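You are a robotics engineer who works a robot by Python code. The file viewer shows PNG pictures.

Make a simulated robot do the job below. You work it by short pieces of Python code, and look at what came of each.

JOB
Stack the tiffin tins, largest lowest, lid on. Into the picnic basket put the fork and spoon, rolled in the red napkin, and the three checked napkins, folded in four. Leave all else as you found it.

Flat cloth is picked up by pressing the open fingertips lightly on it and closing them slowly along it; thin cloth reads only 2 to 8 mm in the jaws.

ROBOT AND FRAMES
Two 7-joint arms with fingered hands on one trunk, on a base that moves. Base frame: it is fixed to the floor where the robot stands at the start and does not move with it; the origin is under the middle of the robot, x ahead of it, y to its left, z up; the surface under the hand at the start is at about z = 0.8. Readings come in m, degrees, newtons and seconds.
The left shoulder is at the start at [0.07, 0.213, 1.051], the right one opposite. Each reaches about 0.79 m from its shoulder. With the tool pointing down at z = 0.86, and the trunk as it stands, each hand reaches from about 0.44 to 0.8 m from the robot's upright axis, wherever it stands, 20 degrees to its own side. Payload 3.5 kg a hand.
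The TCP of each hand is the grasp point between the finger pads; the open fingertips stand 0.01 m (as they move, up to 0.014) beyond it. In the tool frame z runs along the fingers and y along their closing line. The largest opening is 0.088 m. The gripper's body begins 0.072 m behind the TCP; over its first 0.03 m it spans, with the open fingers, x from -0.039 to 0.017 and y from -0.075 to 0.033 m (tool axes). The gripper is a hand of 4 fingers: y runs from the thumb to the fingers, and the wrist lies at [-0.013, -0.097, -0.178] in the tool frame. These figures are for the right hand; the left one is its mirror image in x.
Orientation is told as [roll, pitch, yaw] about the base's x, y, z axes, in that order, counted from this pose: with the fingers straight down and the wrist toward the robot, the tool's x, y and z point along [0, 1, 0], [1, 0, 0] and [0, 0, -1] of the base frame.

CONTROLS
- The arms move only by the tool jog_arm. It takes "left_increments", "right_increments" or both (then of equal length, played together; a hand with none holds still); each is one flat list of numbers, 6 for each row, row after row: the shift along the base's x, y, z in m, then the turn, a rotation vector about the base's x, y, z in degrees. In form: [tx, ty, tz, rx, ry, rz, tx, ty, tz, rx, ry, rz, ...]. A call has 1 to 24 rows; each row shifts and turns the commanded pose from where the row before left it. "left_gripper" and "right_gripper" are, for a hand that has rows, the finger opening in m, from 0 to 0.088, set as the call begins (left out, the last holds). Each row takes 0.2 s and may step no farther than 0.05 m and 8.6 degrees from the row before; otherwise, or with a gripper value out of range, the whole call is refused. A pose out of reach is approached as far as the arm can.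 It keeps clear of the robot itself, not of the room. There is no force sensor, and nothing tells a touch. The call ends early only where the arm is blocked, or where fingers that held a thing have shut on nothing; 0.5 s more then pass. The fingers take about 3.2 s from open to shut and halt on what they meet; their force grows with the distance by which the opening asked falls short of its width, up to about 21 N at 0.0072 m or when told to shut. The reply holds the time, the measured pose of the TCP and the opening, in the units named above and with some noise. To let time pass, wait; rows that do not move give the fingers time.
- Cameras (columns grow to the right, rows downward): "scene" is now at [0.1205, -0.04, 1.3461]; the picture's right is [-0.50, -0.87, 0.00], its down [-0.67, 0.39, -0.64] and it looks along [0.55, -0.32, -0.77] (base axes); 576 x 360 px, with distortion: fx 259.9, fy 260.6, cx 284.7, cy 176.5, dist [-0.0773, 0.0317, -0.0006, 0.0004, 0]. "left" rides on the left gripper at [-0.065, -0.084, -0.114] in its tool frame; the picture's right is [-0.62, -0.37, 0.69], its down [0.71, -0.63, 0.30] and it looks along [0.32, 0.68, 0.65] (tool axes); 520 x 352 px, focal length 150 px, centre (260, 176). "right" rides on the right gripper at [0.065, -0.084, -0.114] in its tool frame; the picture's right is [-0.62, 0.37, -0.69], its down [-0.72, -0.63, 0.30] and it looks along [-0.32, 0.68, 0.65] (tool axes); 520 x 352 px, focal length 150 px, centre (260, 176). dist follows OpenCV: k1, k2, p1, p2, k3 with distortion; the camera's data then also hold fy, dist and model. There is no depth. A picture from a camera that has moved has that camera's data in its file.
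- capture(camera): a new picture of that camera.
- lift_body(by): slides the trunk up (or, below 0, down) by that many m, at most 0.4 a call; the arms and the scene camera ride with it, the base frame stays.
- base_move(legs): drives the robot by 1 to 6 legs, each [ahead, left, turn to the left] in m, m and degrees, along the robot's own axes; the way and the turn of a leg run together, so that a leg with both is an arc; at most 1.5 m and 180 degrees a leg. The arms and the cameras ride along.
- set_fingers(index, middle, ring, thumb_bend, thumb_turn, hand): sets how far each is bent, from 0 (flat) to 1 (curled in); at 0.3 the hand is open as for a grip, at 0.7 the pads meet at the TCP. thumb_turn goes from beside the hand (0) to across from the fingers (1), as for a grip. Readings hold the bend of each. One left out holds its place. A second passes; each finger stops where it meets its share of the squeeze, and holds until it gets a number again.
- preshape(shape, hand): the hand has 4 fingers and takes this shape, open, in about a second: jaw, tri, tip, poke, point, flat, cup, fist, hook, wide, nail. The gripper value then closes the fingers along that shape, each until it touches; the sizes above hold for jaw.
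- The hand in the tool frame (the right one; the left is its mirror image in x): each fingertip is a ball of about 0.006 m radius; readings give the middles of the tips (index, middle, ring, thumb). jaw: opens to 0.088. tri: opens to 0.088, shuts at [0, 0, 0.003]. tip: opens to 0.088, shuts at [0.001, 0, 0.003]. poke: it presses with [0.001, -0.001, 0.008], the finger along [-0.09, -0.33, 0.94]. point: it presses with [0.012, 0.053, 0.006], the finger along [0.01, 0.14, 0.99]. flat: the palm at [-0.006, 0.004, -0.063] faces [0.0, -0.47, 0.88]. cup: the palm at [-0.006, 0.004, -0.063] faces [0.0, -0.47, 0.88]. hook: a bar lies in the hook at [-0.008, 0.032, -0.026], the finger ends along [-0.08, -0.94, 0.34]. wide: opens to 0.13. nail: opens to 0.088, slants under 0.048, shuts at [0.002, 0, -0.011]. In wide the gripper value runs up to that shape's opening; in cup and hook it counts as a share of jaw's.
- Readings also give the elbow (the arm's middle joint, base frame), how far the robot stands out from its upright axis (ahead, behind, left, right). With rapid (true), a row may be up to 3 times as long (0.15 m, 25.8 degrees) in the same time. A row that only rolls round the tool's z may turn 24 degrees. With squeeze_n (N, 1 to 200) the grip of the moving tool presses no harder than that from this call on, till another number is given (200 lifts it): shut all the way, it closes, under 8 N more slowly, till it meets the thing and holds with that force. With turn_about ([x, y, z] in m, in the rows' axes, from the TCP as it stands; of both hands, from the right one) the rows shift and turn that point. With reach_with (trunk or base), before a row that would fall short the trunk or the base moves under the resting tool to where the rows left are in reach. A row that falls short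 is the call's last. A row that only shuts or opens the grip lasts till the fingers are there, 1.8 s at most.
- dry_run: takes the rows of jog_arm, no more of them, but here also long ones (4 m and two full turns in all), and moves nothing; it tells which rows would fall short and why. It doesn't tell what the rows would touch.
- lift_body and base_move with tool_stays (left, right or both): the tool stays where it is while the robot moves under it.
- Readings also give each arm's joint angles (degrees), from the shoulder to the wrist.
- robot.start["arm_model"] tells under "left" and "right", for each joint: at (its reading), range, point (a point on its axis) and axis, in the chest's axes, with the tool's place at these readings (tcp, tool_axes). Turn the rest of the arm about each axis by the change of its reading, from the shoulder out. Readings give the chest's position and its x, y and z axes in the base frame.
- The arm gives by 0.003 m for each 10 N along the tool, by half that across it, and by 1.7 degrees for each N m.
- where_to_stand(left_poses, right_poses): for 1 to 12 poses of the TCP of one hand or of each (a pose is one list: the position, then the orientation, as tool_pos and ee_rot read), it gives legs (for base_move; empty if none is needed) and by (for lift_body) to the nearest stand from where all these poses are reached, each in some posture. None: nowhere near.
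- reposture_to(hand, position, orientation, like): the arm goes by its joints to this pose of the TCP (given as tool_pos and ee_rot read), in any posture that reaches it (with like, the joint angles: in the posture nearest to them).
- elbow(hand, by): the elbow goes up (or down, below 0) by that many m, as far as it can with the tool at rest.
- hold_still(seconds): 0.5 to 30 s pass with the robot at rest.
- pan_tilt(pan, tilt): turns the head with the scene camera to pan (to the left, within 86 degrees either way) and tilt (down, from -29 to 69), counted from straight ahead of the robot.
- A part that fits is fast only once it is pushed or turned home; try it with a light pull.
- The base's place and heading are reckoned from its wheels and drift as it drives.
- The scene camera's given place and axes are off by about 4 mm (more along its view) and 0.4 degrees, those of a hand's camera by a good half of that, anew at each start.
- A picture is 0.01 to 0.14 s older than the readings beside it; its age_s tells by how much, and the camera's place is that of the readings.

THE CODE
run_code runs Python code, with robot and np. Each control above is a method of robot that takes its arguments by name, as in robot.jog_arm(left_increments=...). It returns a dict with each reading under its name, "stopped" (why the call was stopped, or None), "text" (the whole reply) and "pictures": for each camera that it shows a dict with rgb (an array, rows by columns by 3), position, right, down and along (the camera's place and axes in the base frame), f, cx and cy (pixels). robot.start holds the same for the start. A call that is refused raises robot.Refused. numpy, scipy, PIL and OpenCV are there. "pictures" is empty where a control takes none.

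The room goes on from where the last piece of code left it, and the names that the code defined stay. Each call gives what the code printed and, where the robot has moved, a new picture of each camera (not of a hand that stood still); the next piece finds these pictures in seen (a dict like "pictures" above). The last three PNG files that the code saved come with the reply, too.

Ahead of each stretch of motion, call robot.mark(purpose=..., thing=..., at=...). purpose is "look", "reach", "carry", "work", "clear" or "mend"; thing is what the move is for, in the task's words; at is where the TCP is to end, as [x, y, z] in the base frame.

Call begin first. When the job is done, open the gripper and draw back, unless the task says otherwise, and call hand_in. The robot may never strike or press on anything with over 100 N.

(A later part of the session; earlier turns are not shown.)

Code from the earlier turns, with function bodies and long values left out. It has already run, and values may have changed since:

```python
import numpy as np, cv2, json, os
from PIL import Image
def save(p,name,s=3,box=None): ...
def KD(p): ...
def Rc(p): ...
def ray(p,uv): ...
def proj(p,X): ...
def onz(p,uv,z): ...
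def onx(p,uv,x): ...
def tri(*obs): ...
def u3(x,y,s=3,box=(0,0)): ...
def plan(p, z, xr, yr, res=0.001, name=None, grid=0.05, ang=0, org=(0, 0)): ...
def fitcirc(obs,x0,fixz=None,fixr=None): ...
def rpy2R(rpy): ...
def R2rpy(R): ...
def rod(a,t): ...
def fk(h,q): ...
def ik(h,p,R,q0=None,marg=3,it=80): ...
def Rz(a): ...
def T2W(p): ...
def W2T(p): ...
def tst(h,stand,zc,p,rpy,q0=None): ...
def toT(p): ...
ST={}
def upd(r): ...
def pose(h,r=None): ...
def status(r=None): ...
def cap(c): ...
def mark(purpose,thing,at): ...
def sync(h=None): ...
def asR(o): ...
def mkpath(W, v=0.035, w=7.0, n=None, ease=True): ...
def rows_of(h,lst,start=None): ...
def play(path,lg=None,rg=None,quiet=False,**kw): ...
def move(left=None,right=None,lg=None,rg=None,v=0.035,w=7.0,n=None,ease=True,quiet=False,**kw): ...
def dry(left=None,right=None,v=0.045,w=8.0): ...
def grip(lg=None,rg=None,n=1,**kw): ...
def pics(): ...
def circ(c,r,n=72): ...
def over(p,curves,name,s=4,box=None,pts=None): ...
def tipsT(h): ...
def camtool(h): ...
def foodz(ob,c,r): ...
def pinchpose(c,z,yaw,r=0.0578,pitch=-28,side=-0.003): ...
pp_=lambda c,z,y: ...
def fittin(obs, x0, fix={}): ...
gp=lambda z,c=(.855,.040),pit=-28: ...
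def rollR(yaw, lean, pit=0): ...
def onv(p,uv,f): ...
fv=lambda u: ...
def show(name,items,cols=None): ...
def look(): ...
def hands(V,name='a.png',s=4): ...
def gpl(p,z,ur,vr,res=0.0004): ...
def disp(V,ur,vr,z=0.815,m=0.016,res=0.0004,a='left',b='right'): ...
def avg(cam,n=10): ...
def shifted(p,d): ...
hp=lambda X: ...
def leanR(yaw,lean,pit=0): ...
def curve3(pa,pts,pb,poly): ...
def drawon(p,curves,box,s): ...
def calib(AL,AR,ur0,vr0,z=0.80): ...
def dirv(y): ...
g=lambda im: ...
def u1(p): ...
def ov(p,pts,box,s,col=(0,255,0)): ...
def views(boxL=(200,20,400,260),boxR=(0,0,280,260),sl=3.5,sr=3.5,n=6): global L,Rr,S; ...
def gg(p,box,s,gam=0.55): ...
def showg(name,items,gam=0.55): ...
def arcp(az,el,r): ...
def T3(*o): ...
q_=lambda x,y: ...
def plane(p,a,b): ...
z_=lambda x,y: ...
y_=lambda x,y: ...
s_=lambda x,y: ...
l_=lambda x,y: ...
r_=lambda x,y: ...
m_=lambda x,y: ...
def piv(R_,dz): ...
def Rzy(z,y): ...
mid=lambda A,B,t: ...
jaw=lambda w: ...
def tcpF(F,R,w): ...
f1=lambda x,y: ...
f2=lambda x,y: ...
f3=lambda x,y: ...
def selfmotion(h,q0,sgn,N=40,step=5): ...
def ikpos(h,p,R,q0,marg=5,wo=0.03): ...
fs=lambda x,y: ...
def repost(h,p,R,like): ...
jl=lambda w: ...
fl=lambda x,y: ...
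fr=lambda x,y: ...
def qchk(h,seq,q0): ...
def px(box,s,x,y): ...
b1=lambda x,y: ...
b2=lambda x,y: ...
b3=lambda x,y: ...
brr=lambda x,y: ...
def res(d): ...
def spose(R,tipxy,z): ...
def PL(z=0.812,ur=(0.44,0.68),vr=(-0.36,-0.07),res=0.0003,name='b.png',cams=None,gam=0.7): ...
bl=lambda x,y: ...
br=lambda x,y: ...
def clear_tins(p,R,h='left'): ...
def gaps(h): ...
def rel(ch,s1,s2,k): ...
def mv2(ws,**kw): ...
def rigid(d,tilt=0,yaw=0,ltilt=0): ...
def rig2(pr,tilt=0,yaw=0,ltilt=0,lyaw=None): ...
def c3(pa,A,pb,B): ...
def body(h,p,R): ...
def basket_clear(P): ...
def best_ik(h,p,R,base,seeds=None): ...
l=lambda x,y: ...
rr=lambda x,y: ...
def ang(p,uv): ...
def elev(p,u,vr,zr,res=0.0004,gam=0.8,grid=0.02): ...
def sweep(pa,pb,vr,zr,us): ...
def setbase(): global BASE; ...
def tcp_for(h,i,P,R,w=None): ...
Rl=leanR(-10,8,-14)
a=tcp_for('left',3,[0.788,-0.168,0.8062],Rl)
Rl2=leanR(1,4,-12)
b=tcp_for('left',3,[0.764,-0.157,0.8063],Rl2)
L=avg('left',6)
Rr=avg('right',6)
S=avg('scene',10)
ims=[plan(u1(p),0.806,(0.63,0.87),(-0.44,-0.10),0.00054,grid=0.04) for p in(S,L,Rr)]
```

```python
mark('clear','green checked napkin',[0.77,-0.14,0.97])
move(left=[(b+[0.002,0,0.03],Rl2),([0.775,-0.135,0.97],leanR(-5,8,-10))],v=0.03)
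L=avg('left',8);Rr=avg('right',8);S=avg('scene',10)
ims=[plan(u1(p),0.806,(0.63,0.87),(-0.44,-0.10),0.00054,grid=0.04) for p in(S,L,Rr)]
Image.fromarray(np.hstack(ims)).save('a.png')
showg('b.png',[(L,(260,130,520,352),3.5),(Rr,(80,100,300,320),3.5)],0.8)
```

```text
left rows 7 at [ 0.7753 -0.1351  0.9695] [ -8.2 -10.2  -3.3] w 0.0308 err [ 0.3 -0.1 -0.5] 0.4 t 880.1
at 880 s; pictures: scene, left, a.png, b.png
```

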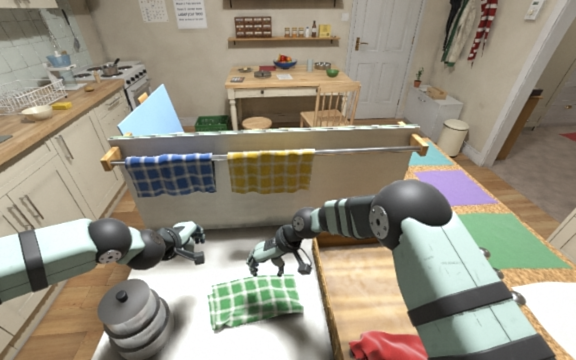

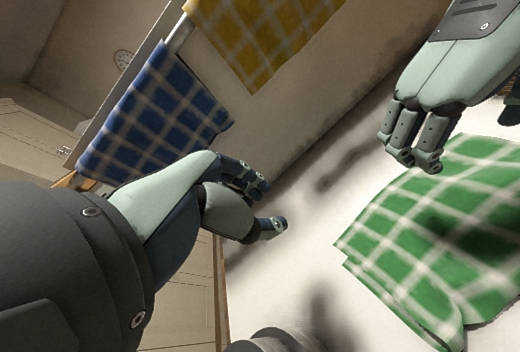

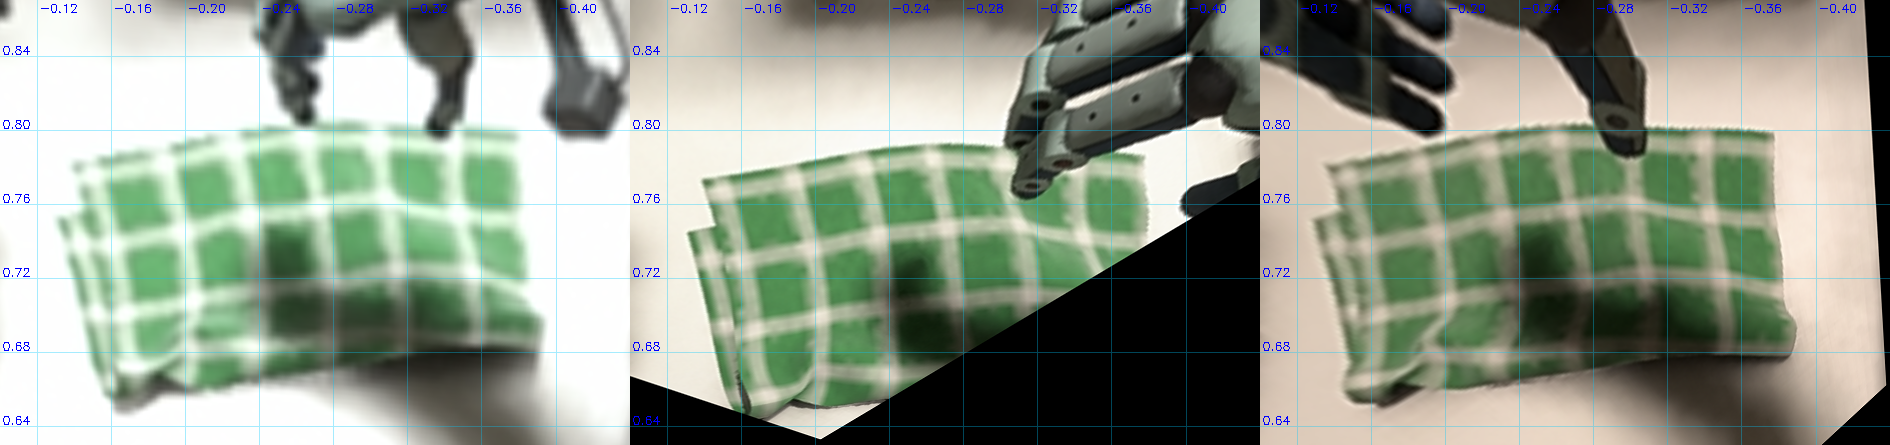

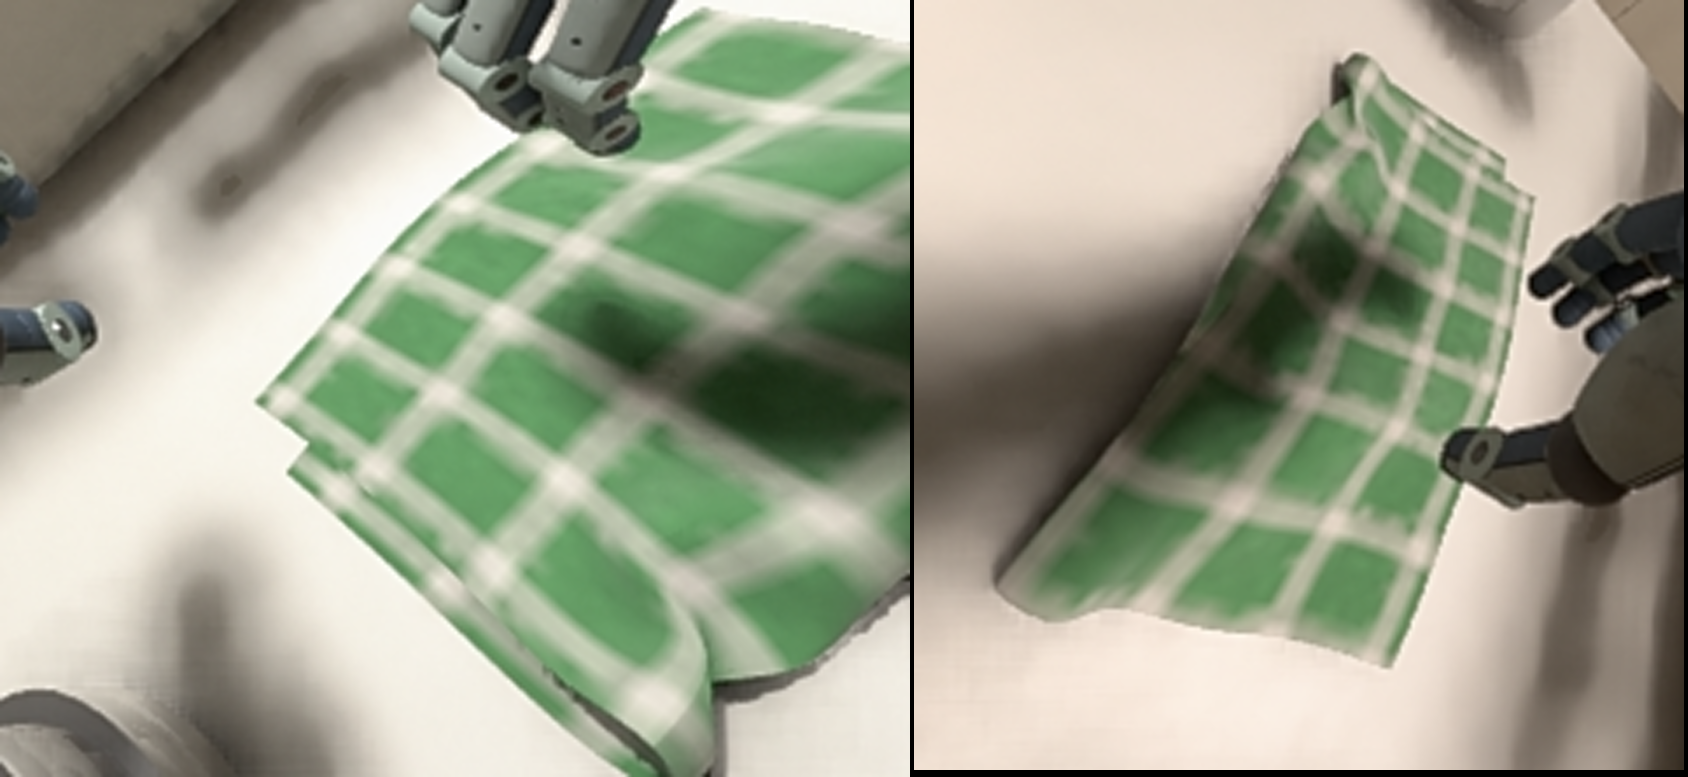

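```python
R96=leanR(96,0,0)
pp=np.array([0.731,-0.260,0.8095])
qchk('right',[(pp+[0,0,0.03],R96),(pp,R96),(pp+[0,0,0.16],R96)],ST['right_joint angles'])
mark('reach','green checked napkin',pp)
move(right=[(pp+[0,-0.003,0.03],R96),(pp+[0,0,0.008],R96)],rg=0.042,v=0.02)
move(right=[(pp,R96)],n=2,ease=False)
print(tipsT('right'))
L=avg('left',8);Rr=avg('right',8)
ims=[plan(u1(p),0.808,(0.63,0.87),(-0.44,-0.10),0.00054,grid=0.04) for p in(L,Rr)]
Image.fromarray(np.hstack(ims)).save('a.png')
showg('b.png',[(L,(300,130,520,352),3.5),(Rr,(120,100,340,320),3.5)],0.8)
```

```text
[ 99. -10.   8.  55. -38. -34. -60.] 0.0001 [ 0.55 -0.46  1.19]
[ 94. -10.   8.  50. -37. -35. -61.] 0.0002 [ 0.55 -0.46  1.16]
[118.  -8.  11.  64. -42. -41. -52.] 0.0 [ 0.53 -0.47  1.28]
right rows 6 at [ 0.7316 -0.2614  0.8162] [-0.1  0.1 96.2] w 0.0413 err [ 0.6 -1.4 -1.3] 0.2 t 881.7
right rows 2 at [ 0.7318 -0.2604  0.8126] [-0.3 -0.2 96.2] w 0.0416 err [ 0.8 -0.4  3.1] 0.4 t 882.6
[[ 0.724  -0.2341  0.8099]
 [ 0.7382 -0.2334  0.8099]
 [ 0.7517 -0.2303  0.8126]
 [ 0.7345 -0.2883  0.8097]]
at 883 s; pictures: scene, right, a.png, b.png
```

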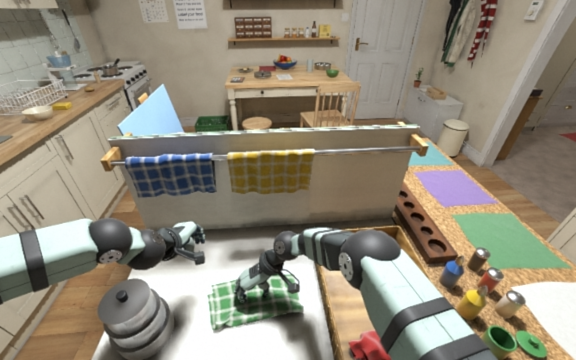

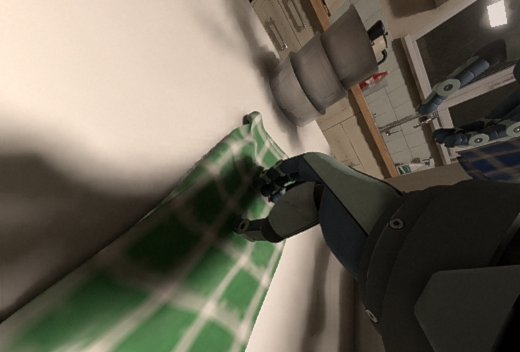

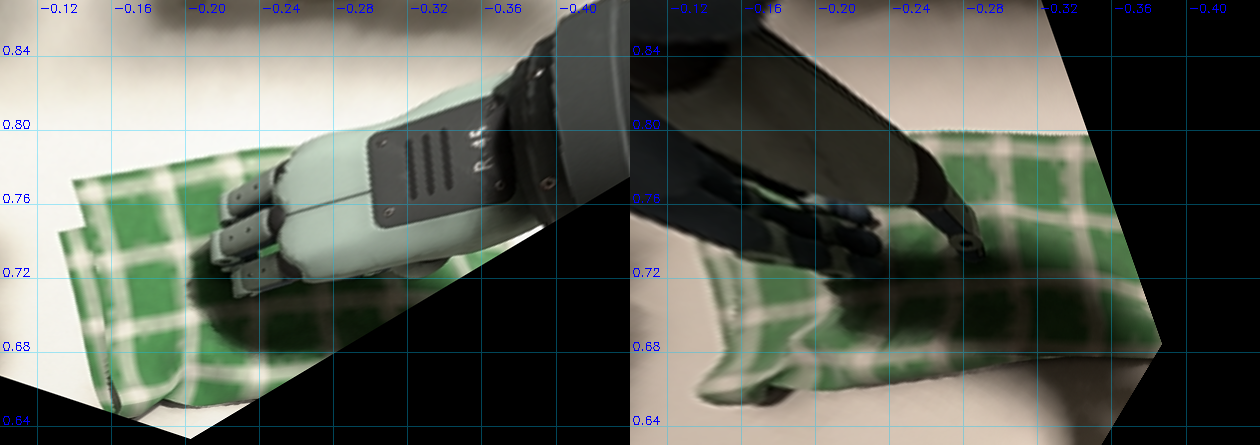

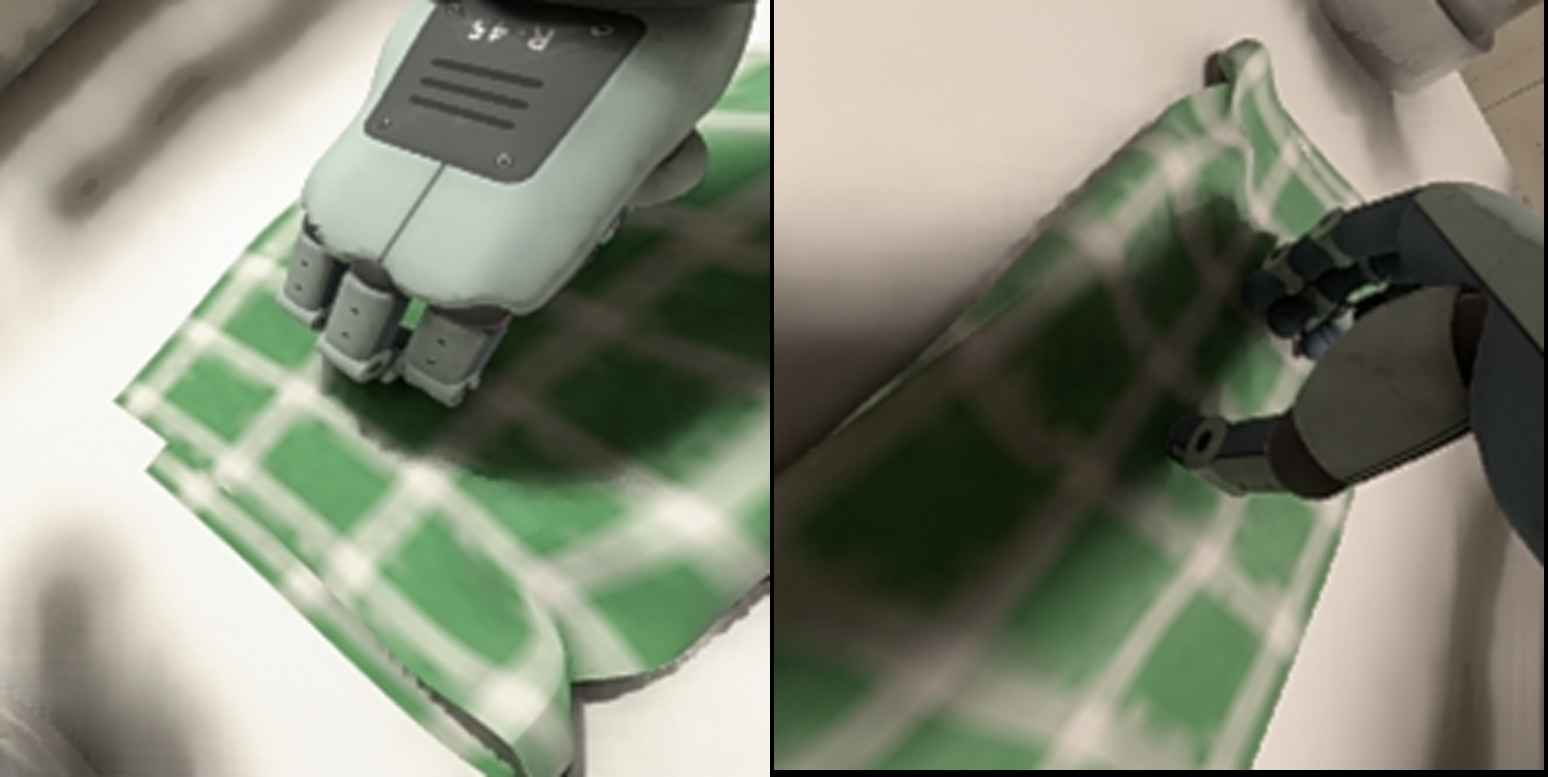

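```python
mark('work','green checked napkin',pp)
move(right=[(pp+[0,0,0.0005],R96)],rg=0,squeeze_n=10,n=7,ease=False)
grip(rg=0)
print(tipsT('right'),gaps('right')[0])
L=avg('left',8);Rr=avg('right',8)
ims=[plan(u1(p),0.808,(0.63,0.87),(-0.44,-0.10),0.00054,grid=0.04) for p in(L,Rr)]
Image.fromarray(np.hstack(ims)).save('a.png')
showg('b.png',[(L,(300,130,520,352),3.5),(Rr,(120,100,340,320),3.5)],0.7)
```

```text
right rows 7 at [ 0.732  -0.2593  0.8133] [-0.4 -0.1 96.2] w 0.0 err [1.  0.7 3.3] 0.5 t 886.4
right rows 1 at [ 0.732  -0.2593  0.8133] [-0.4 -0.1 96.2] w 0.0 err [1.  0.7 3.3] 0.5 t 886.7
[[ 0.7275 -0.2575  0.8103]
 [ 0.7413 -0.2555  0.8093]
 [ 0.7552 -0.2578  0.8138]
 [ 0.7331 -0.2693  0.8101]] [0.001  0.004  0.0132]
at 887 s; pictures: scene, right, a.png, b.png
```

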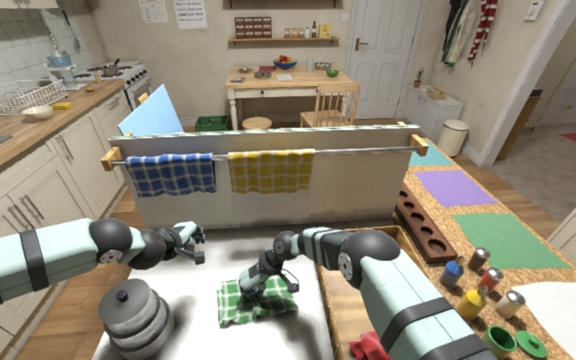

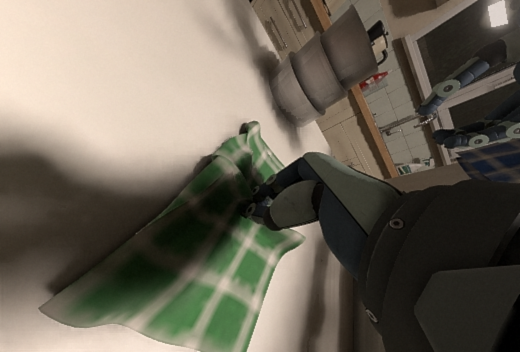

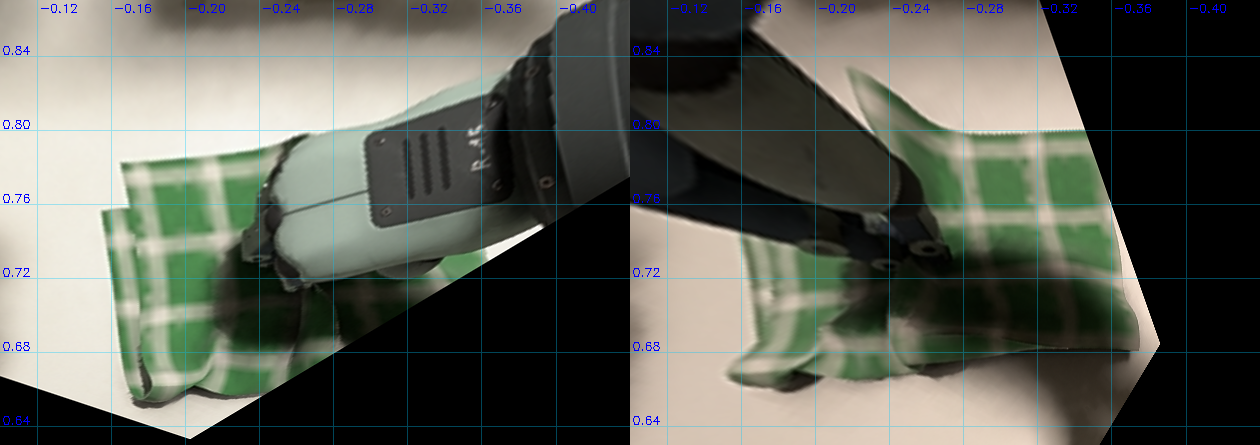

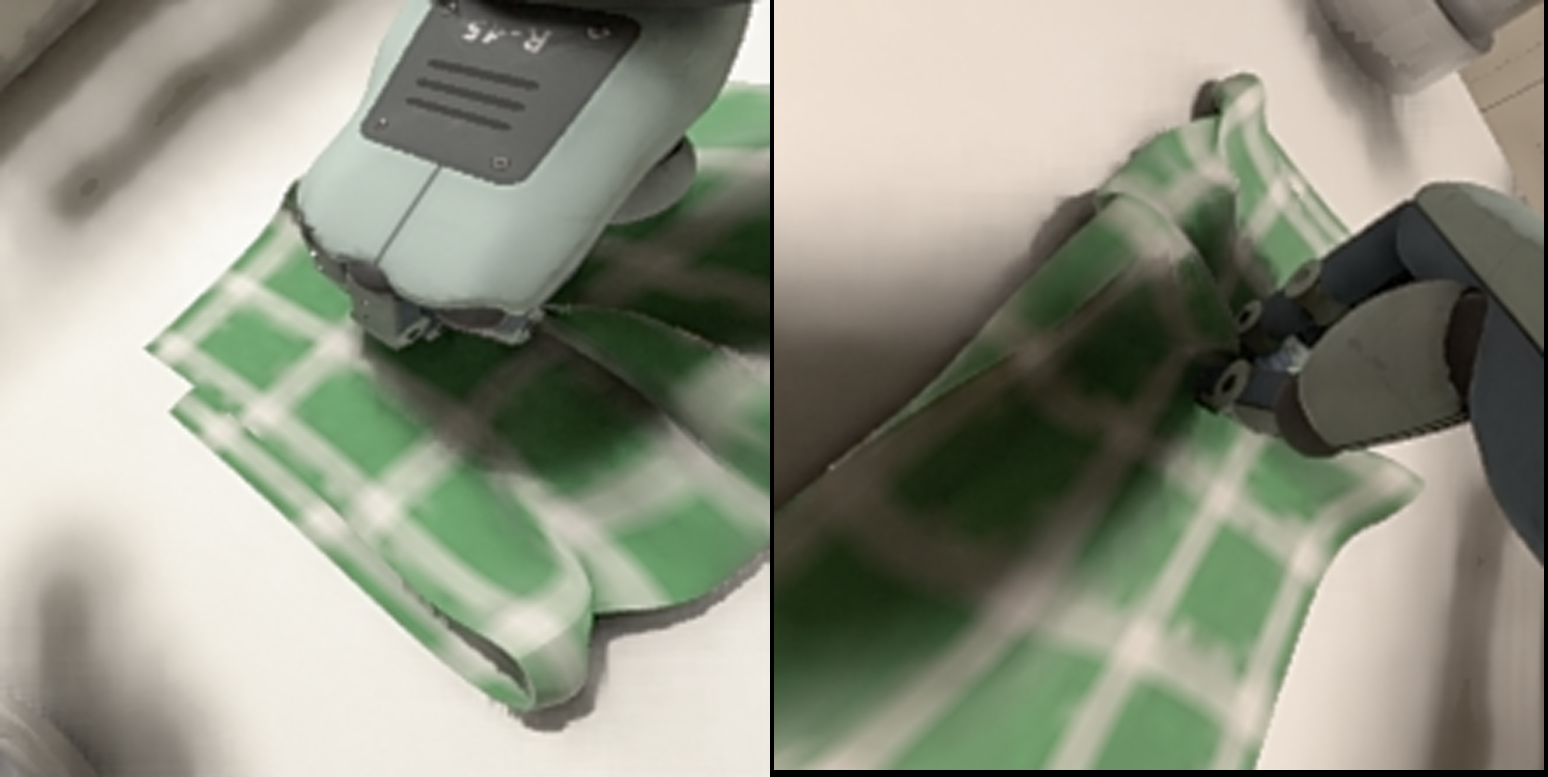

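```python
mark('work','green checked napkin',pp+[0,0,0.16])
move(right=[(pp+[0,0,0.05],R96)],v=0.012,squeeze_n=14)
L1=avg('left',4);R1=avg('right',4)
move(right=[(pp+[0,-0.01,0.16],R96)],v=0.02)
print(gaps('right')[0])
L=avg('left',8);Rr=avg('right',8);S=avg('scene',8)
showg('a.png',[(L1,(260,60,520,352),3),(R1,(60,60,340,352),3)],0.7)
showg('b.png',[(L,(260,20,520,312),2.6),(Rr,(60,60,340,352),2.6),(S,(190,200,340,340),3.5)],0.7)
```

```text
right rows 6 at [ 0.732  -0.2614  0.8593] [-0.1  0.2 96.1] w 0.0 err [ 1.  -1.4 -0.2] 0.2 t 888.3
right rows 7 at [ 0.7315 -0.2712  0.9692] [-0.1  0.2 96.1] w 0.0 err [ 0.5 -1.2 -0.3] 0.2 t 890.2
[0.0012 0.0037 0.0141]
at 890 s; pictures: scene, right, a.png, b.png
```

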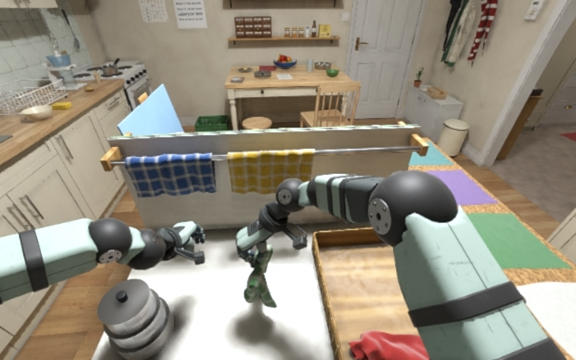

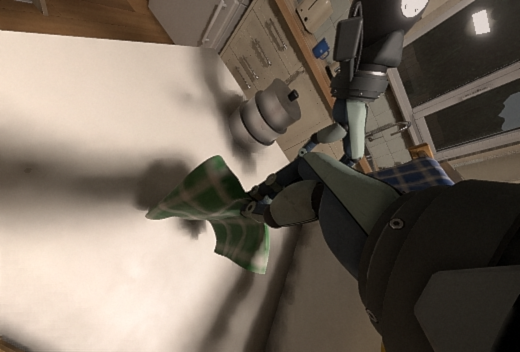

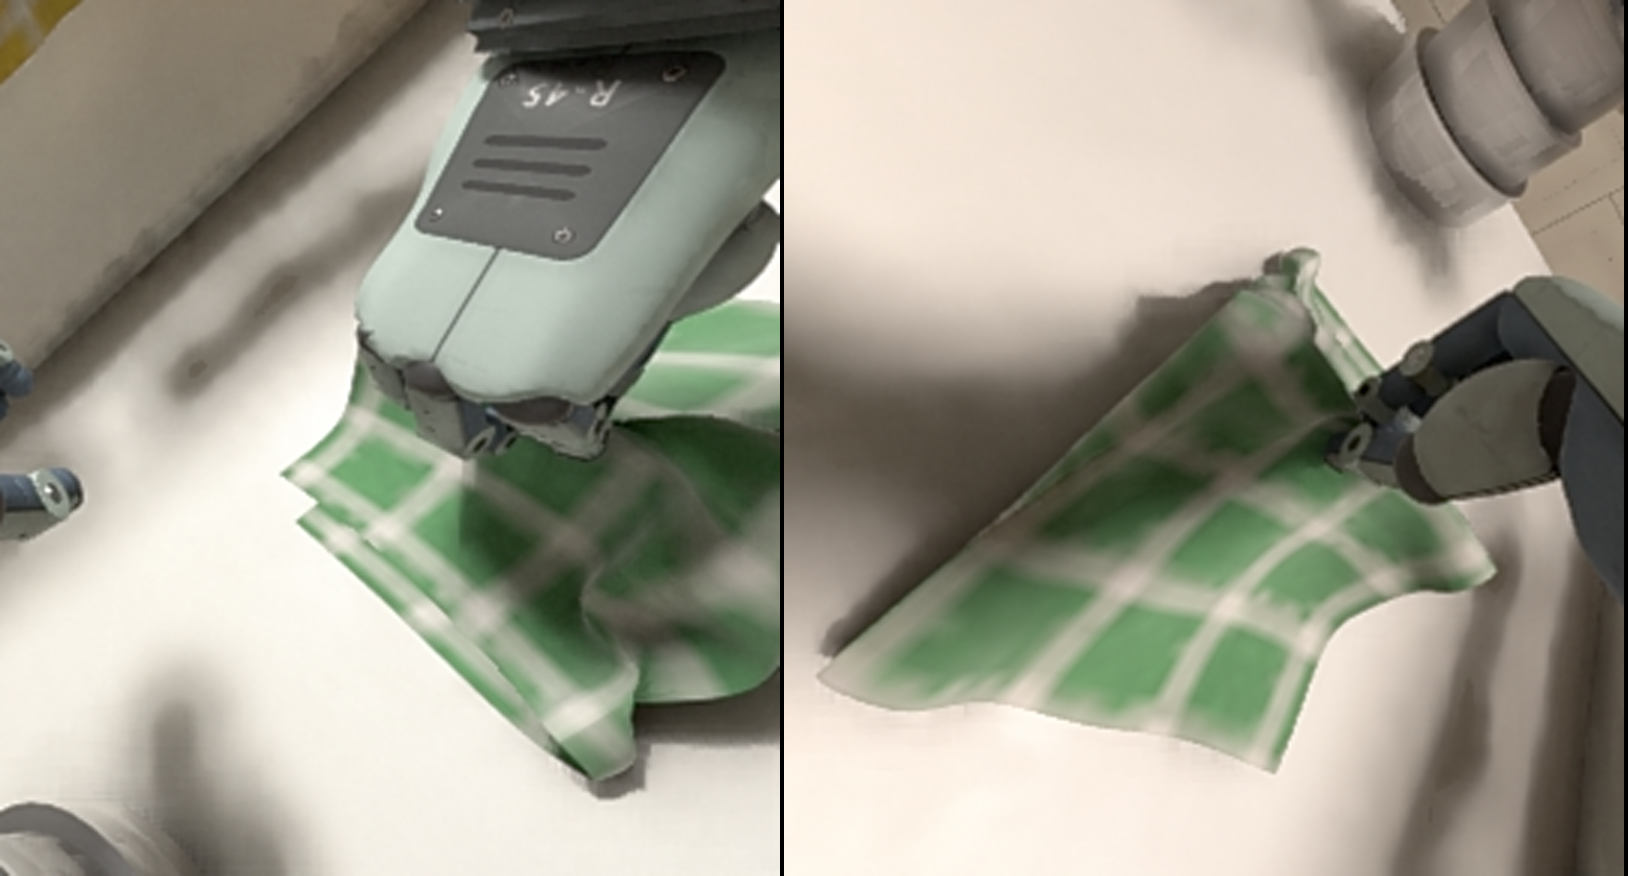

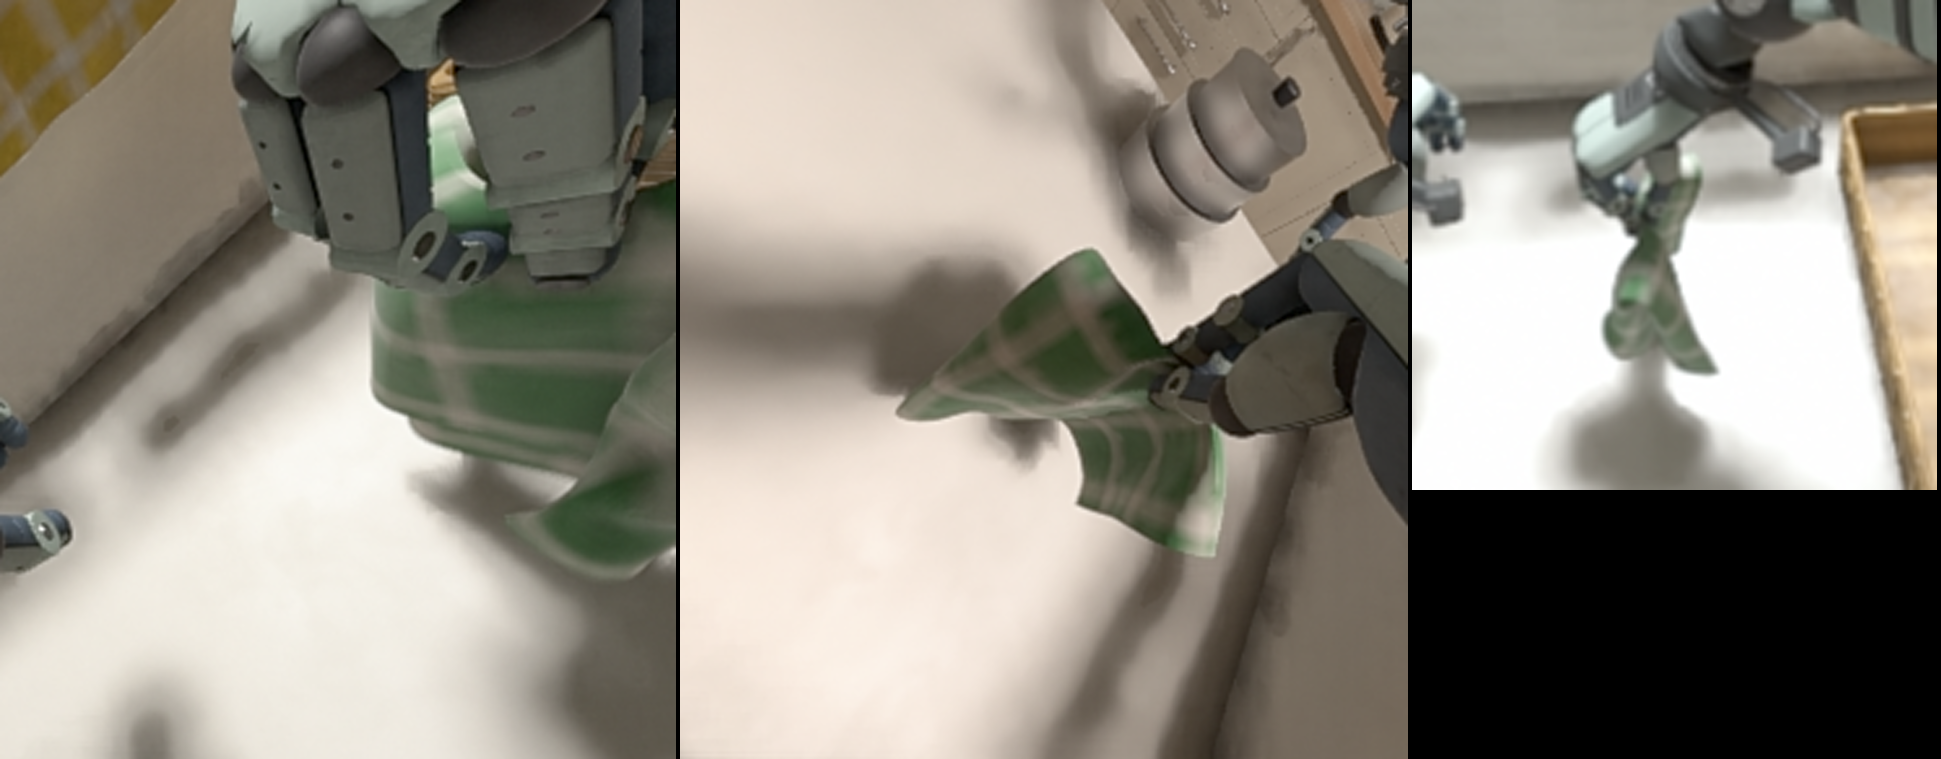

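```python
ims=[plan(u1(S),z,(0.55,0.95),(-0.80,-0.40),0.0005,grid=0.04) for z in(0.806,0.872)]
Image.fromarray(np.hstack(ims)).save('a.png')
vt=-0.527
wr=[([0.78,-0.38,1.01],leanR(55,0,-5)),([0.845,-0.50,1.0],leanR(8,0,-15)),([0.86,vt,0.945],leanR(0,0,-18)),([0.81,vt,0.875],leanR(0,0,-25)),([0.775,vt,0.84],leanR(0,0,-30)),([0.752,vt,0.828],leanR(0,0,-32))]
qchk('right',wr,ST['right_joint angles']);d=dry(right=wr)
for p,R in wr[2:]: print(basket_clear(body('right',np.array(p),R)),body('right',np.array(p),R)[:,2].min(),np.array(p)+R@[0.065,-0.084,-0.114])
```

```text
[133.   3.   3.  86. -31. -18. -38.] 0.0001 [ 0.5  -0.53  1.35]
[133.   6.   1.  93.  -6.  11. -12.] 0.0 [ 0.5  -0.54  1.35]
[124.   6.   1.  90.  -1.  20.  -6.] 0.0002 [ 0.52 -0.54  1.31]
[115.   7.  -0. 100.  -6.  46.  -9.] 0.0001 [ 0.54 -0.55  1.27]
[108.   5.  -3. 104. -13.  62. -12.] 0.0001 [ 0.55 -0.54  1.23]
[105.   3.  -6. 107. -17.  70. -13.] 0.0002 [ 0.55 -0.53  1.22]
every row is in reach
right fingertips at the last pose, as now bent (base frame): [[0.652, -0.647, 0.826], [0.651, -0.662, 0.825], [0.644, -0.676, 0.826], [0.641, -0.651, 0.819]]
[0.162 0.13  0.134 0.178 0.151 0.125 0.217 0.244] 0.9701835745539099 [ 0.7449 -0.462   1.0275]
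[0.118 0.067 0.096 0.124 0.112 0.086 0.137 0.173] 0.8916946094974294 [ 0.6857 -0.462   0.9428]
[0.113 0.057 0.094 0.113 0.122 0.107 0.102 0.143] 0.8504711431702997 [ 0.6453 -0.462   0.8967]
[0.113 0.057 0.094 0.113 0.118 0.106 0.093 0.135] 0.8359567662657464 [ 0.6204 -0.462   0.8802]
at 892 s; pictures: scene, a.png
```

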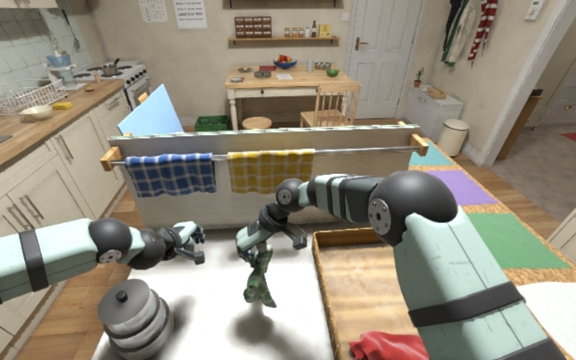

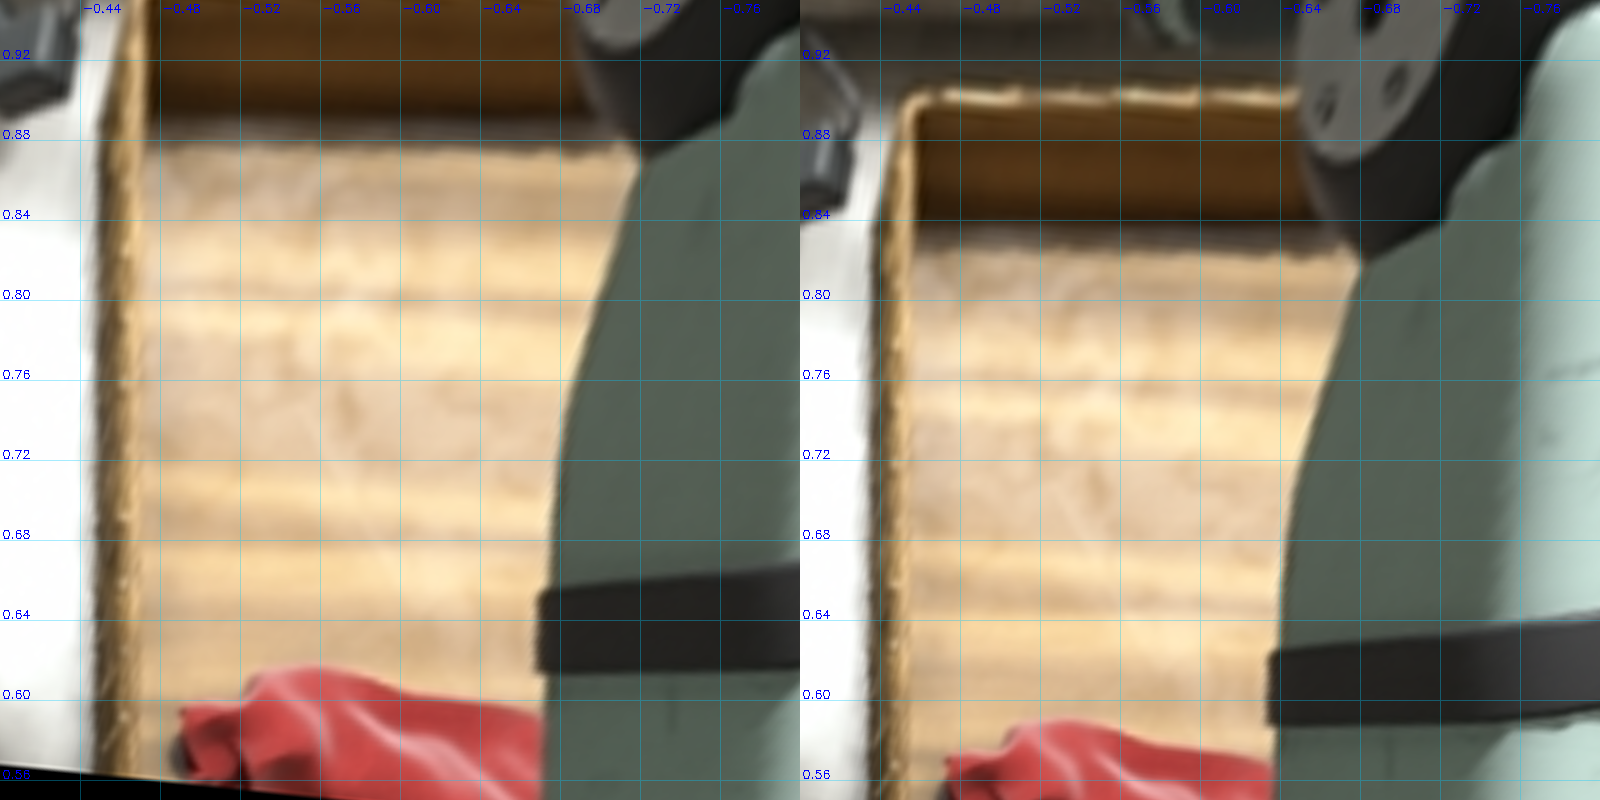

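```python
vt=-0.528
wr=[([0.77,-0.36,1.03],leanR(60,0,-4)),([0.835,-0.50,1.02],leanR(12,-3,-12)),([0.857,vt,0.955],leanR(0,-4,-15))]
w2=[([0.815,vt,0.88],leanR(0,-5,-18)),([0.778,vt,0.842],leanR(0,-6,-21)),([0.755,vt,0.828],leanR(0,-7,-22))]
for p,R in w2: print(basket_clear(body('right',np.array(p),R)),body('right',np.array(p),R)[:,2].min(),np.array(p)+R@[0.065,-0.084,-0.114])
mark('carry','green checked napkin',w2[-1][0])
move(right=wr,v=0.03,w=7)
L=avg('left',8);Rr=avg('right',8);S=avg('scene',8)
showg('b.png',[(L,(300,0,520,220),3),(Rr,(60,100,340,352),2.8),(S,(290,180,420,330),3.5)],0.7)
```

```text
[0.127 0.081 0.101 0.138 0.103 0.078 0.165 0.196] 0.90334462859465 [ 0.6999 -0.4704  0.9678]
[0.118 0.063 0.097 0.122 0.113 0.095 0.131 0.167] 0.8613753365923903 [ 0.6587 -0.4713  0.9247]
[0.118 0.063 0.097 0.121 0.126 0.113 0.121 0.156] 0.845781470671595 [ 0.6344 -0.4725  0.9096]
right rows 16 at [ 0.8574 -0.5291  0.9545] [  4.  -15.1  -0.9] w 0.0 err [ 0.4 -1.1 -0.5] 0.2 t 895.4
at 896 s; pictures: scene, right, b.png
```

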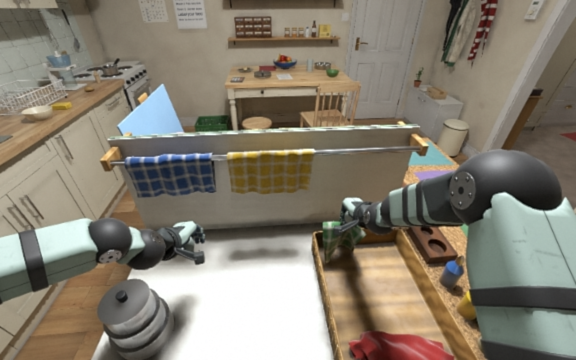

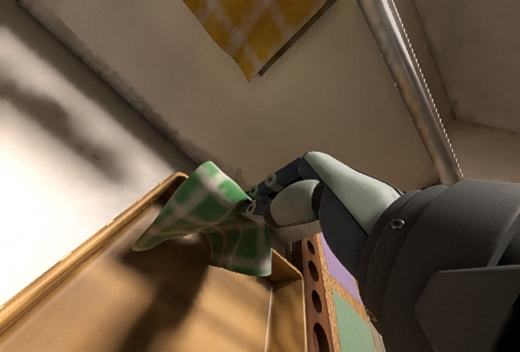

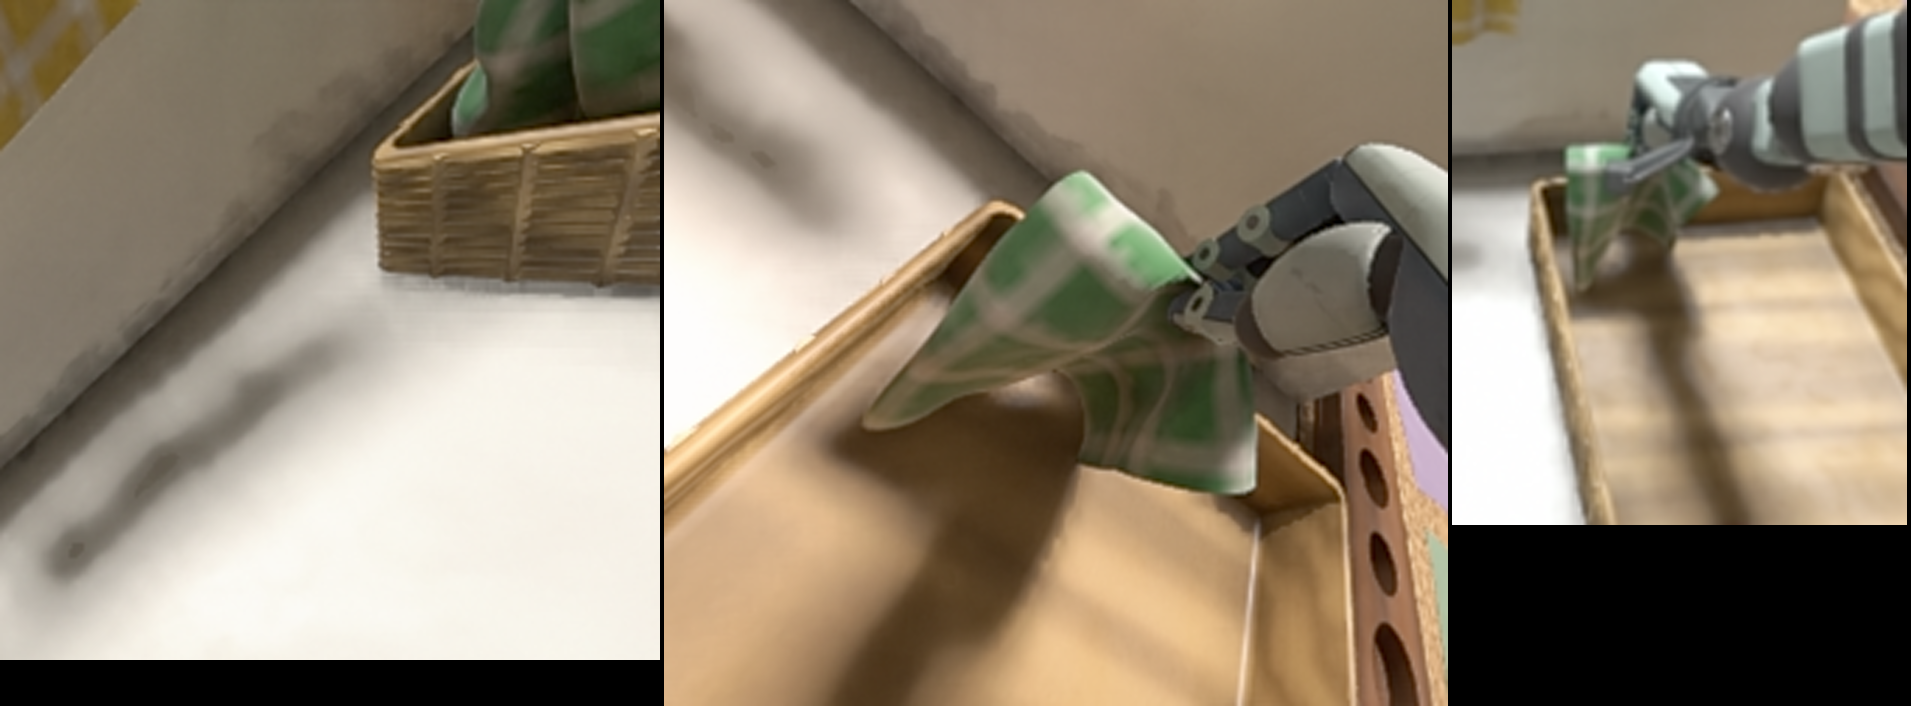

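```python
print(tri((Rr,(132,251.5)),(S,(326.3,263))))
showg('b.png',[(Rr,(110,140,300,300),5),(S,(305,205,385,275),10)],0.7)
print(pose('right')[0])
```

```text
(array([ 0.8146, -0.4815,  0.8257]), [0.0002, 0.0002])
[ 0.8574 -0.5291  0.9545]
at 896 s; pictures: b.png
```

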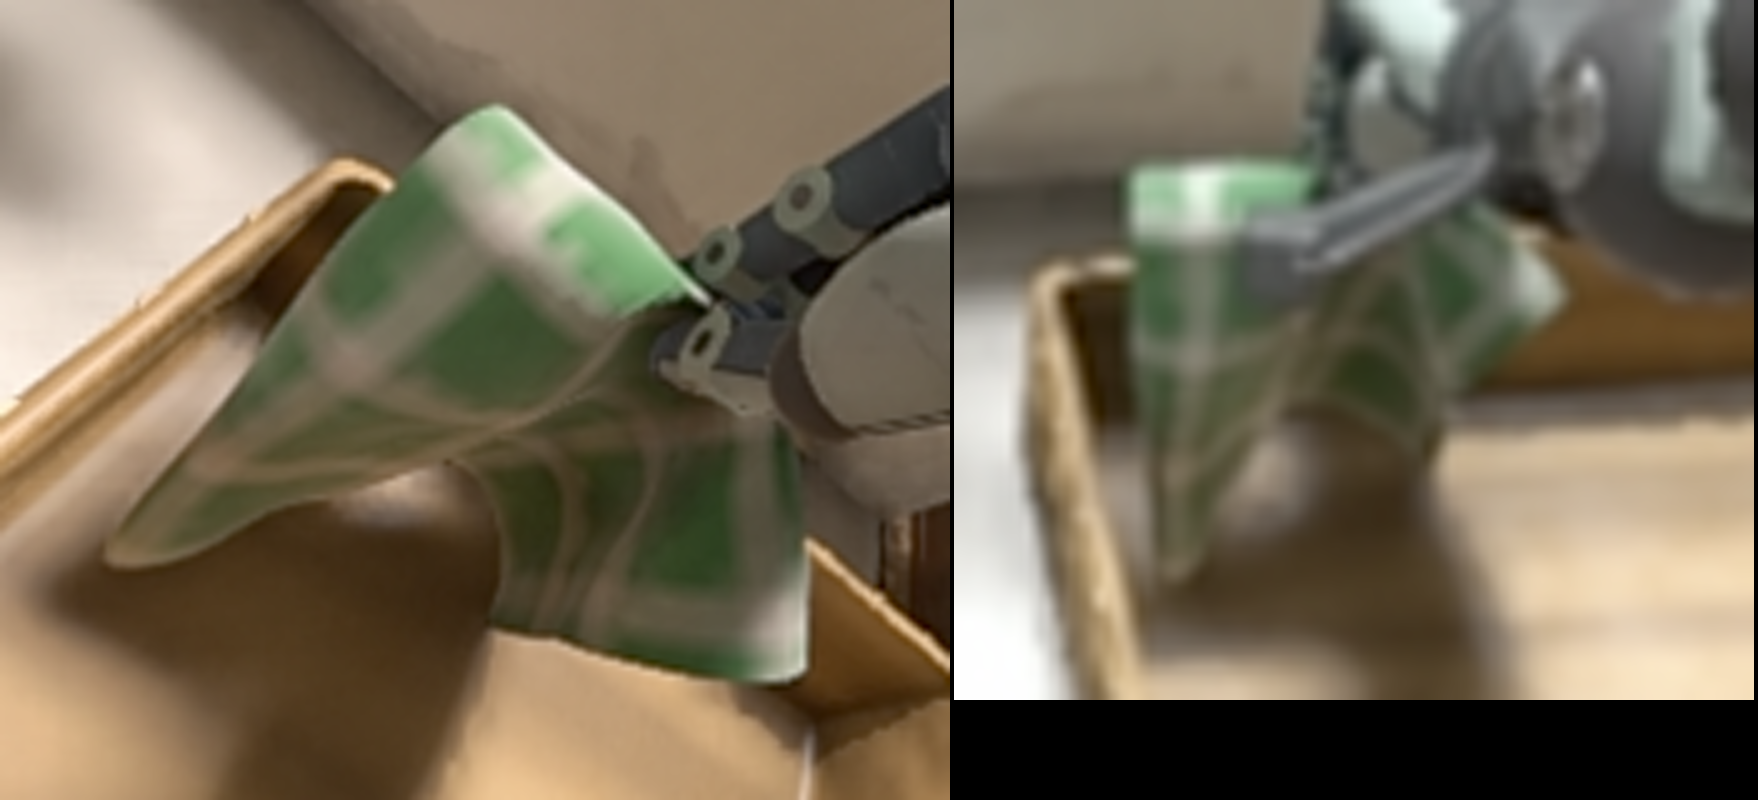

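```python
vt=-0.532
w2=[([0.868,vt,0.935],leanR(0,-5,-22)),([0.835,vt,0.921],leanR(0,-6,-25)),([0.79,vt,0.895],leanR(0,-6,-25))]
move(right=w2,v=0.016)
Rr=avg('right',8);S=avg('scene',8)
showg('b.png',[(Rr,(90,120,320,320),4),(S,(305,205,395,295),9)],0.7)
```

```text
right rows 8 at [ 0.7904 -0.5334  0.8941] [  6.7 -24.8  -2.8] w 0.0 err [ 0.4 -1.4 -0.9] 0.1 t 898.0
at 898 s; pictures: scene, right, b.png
```

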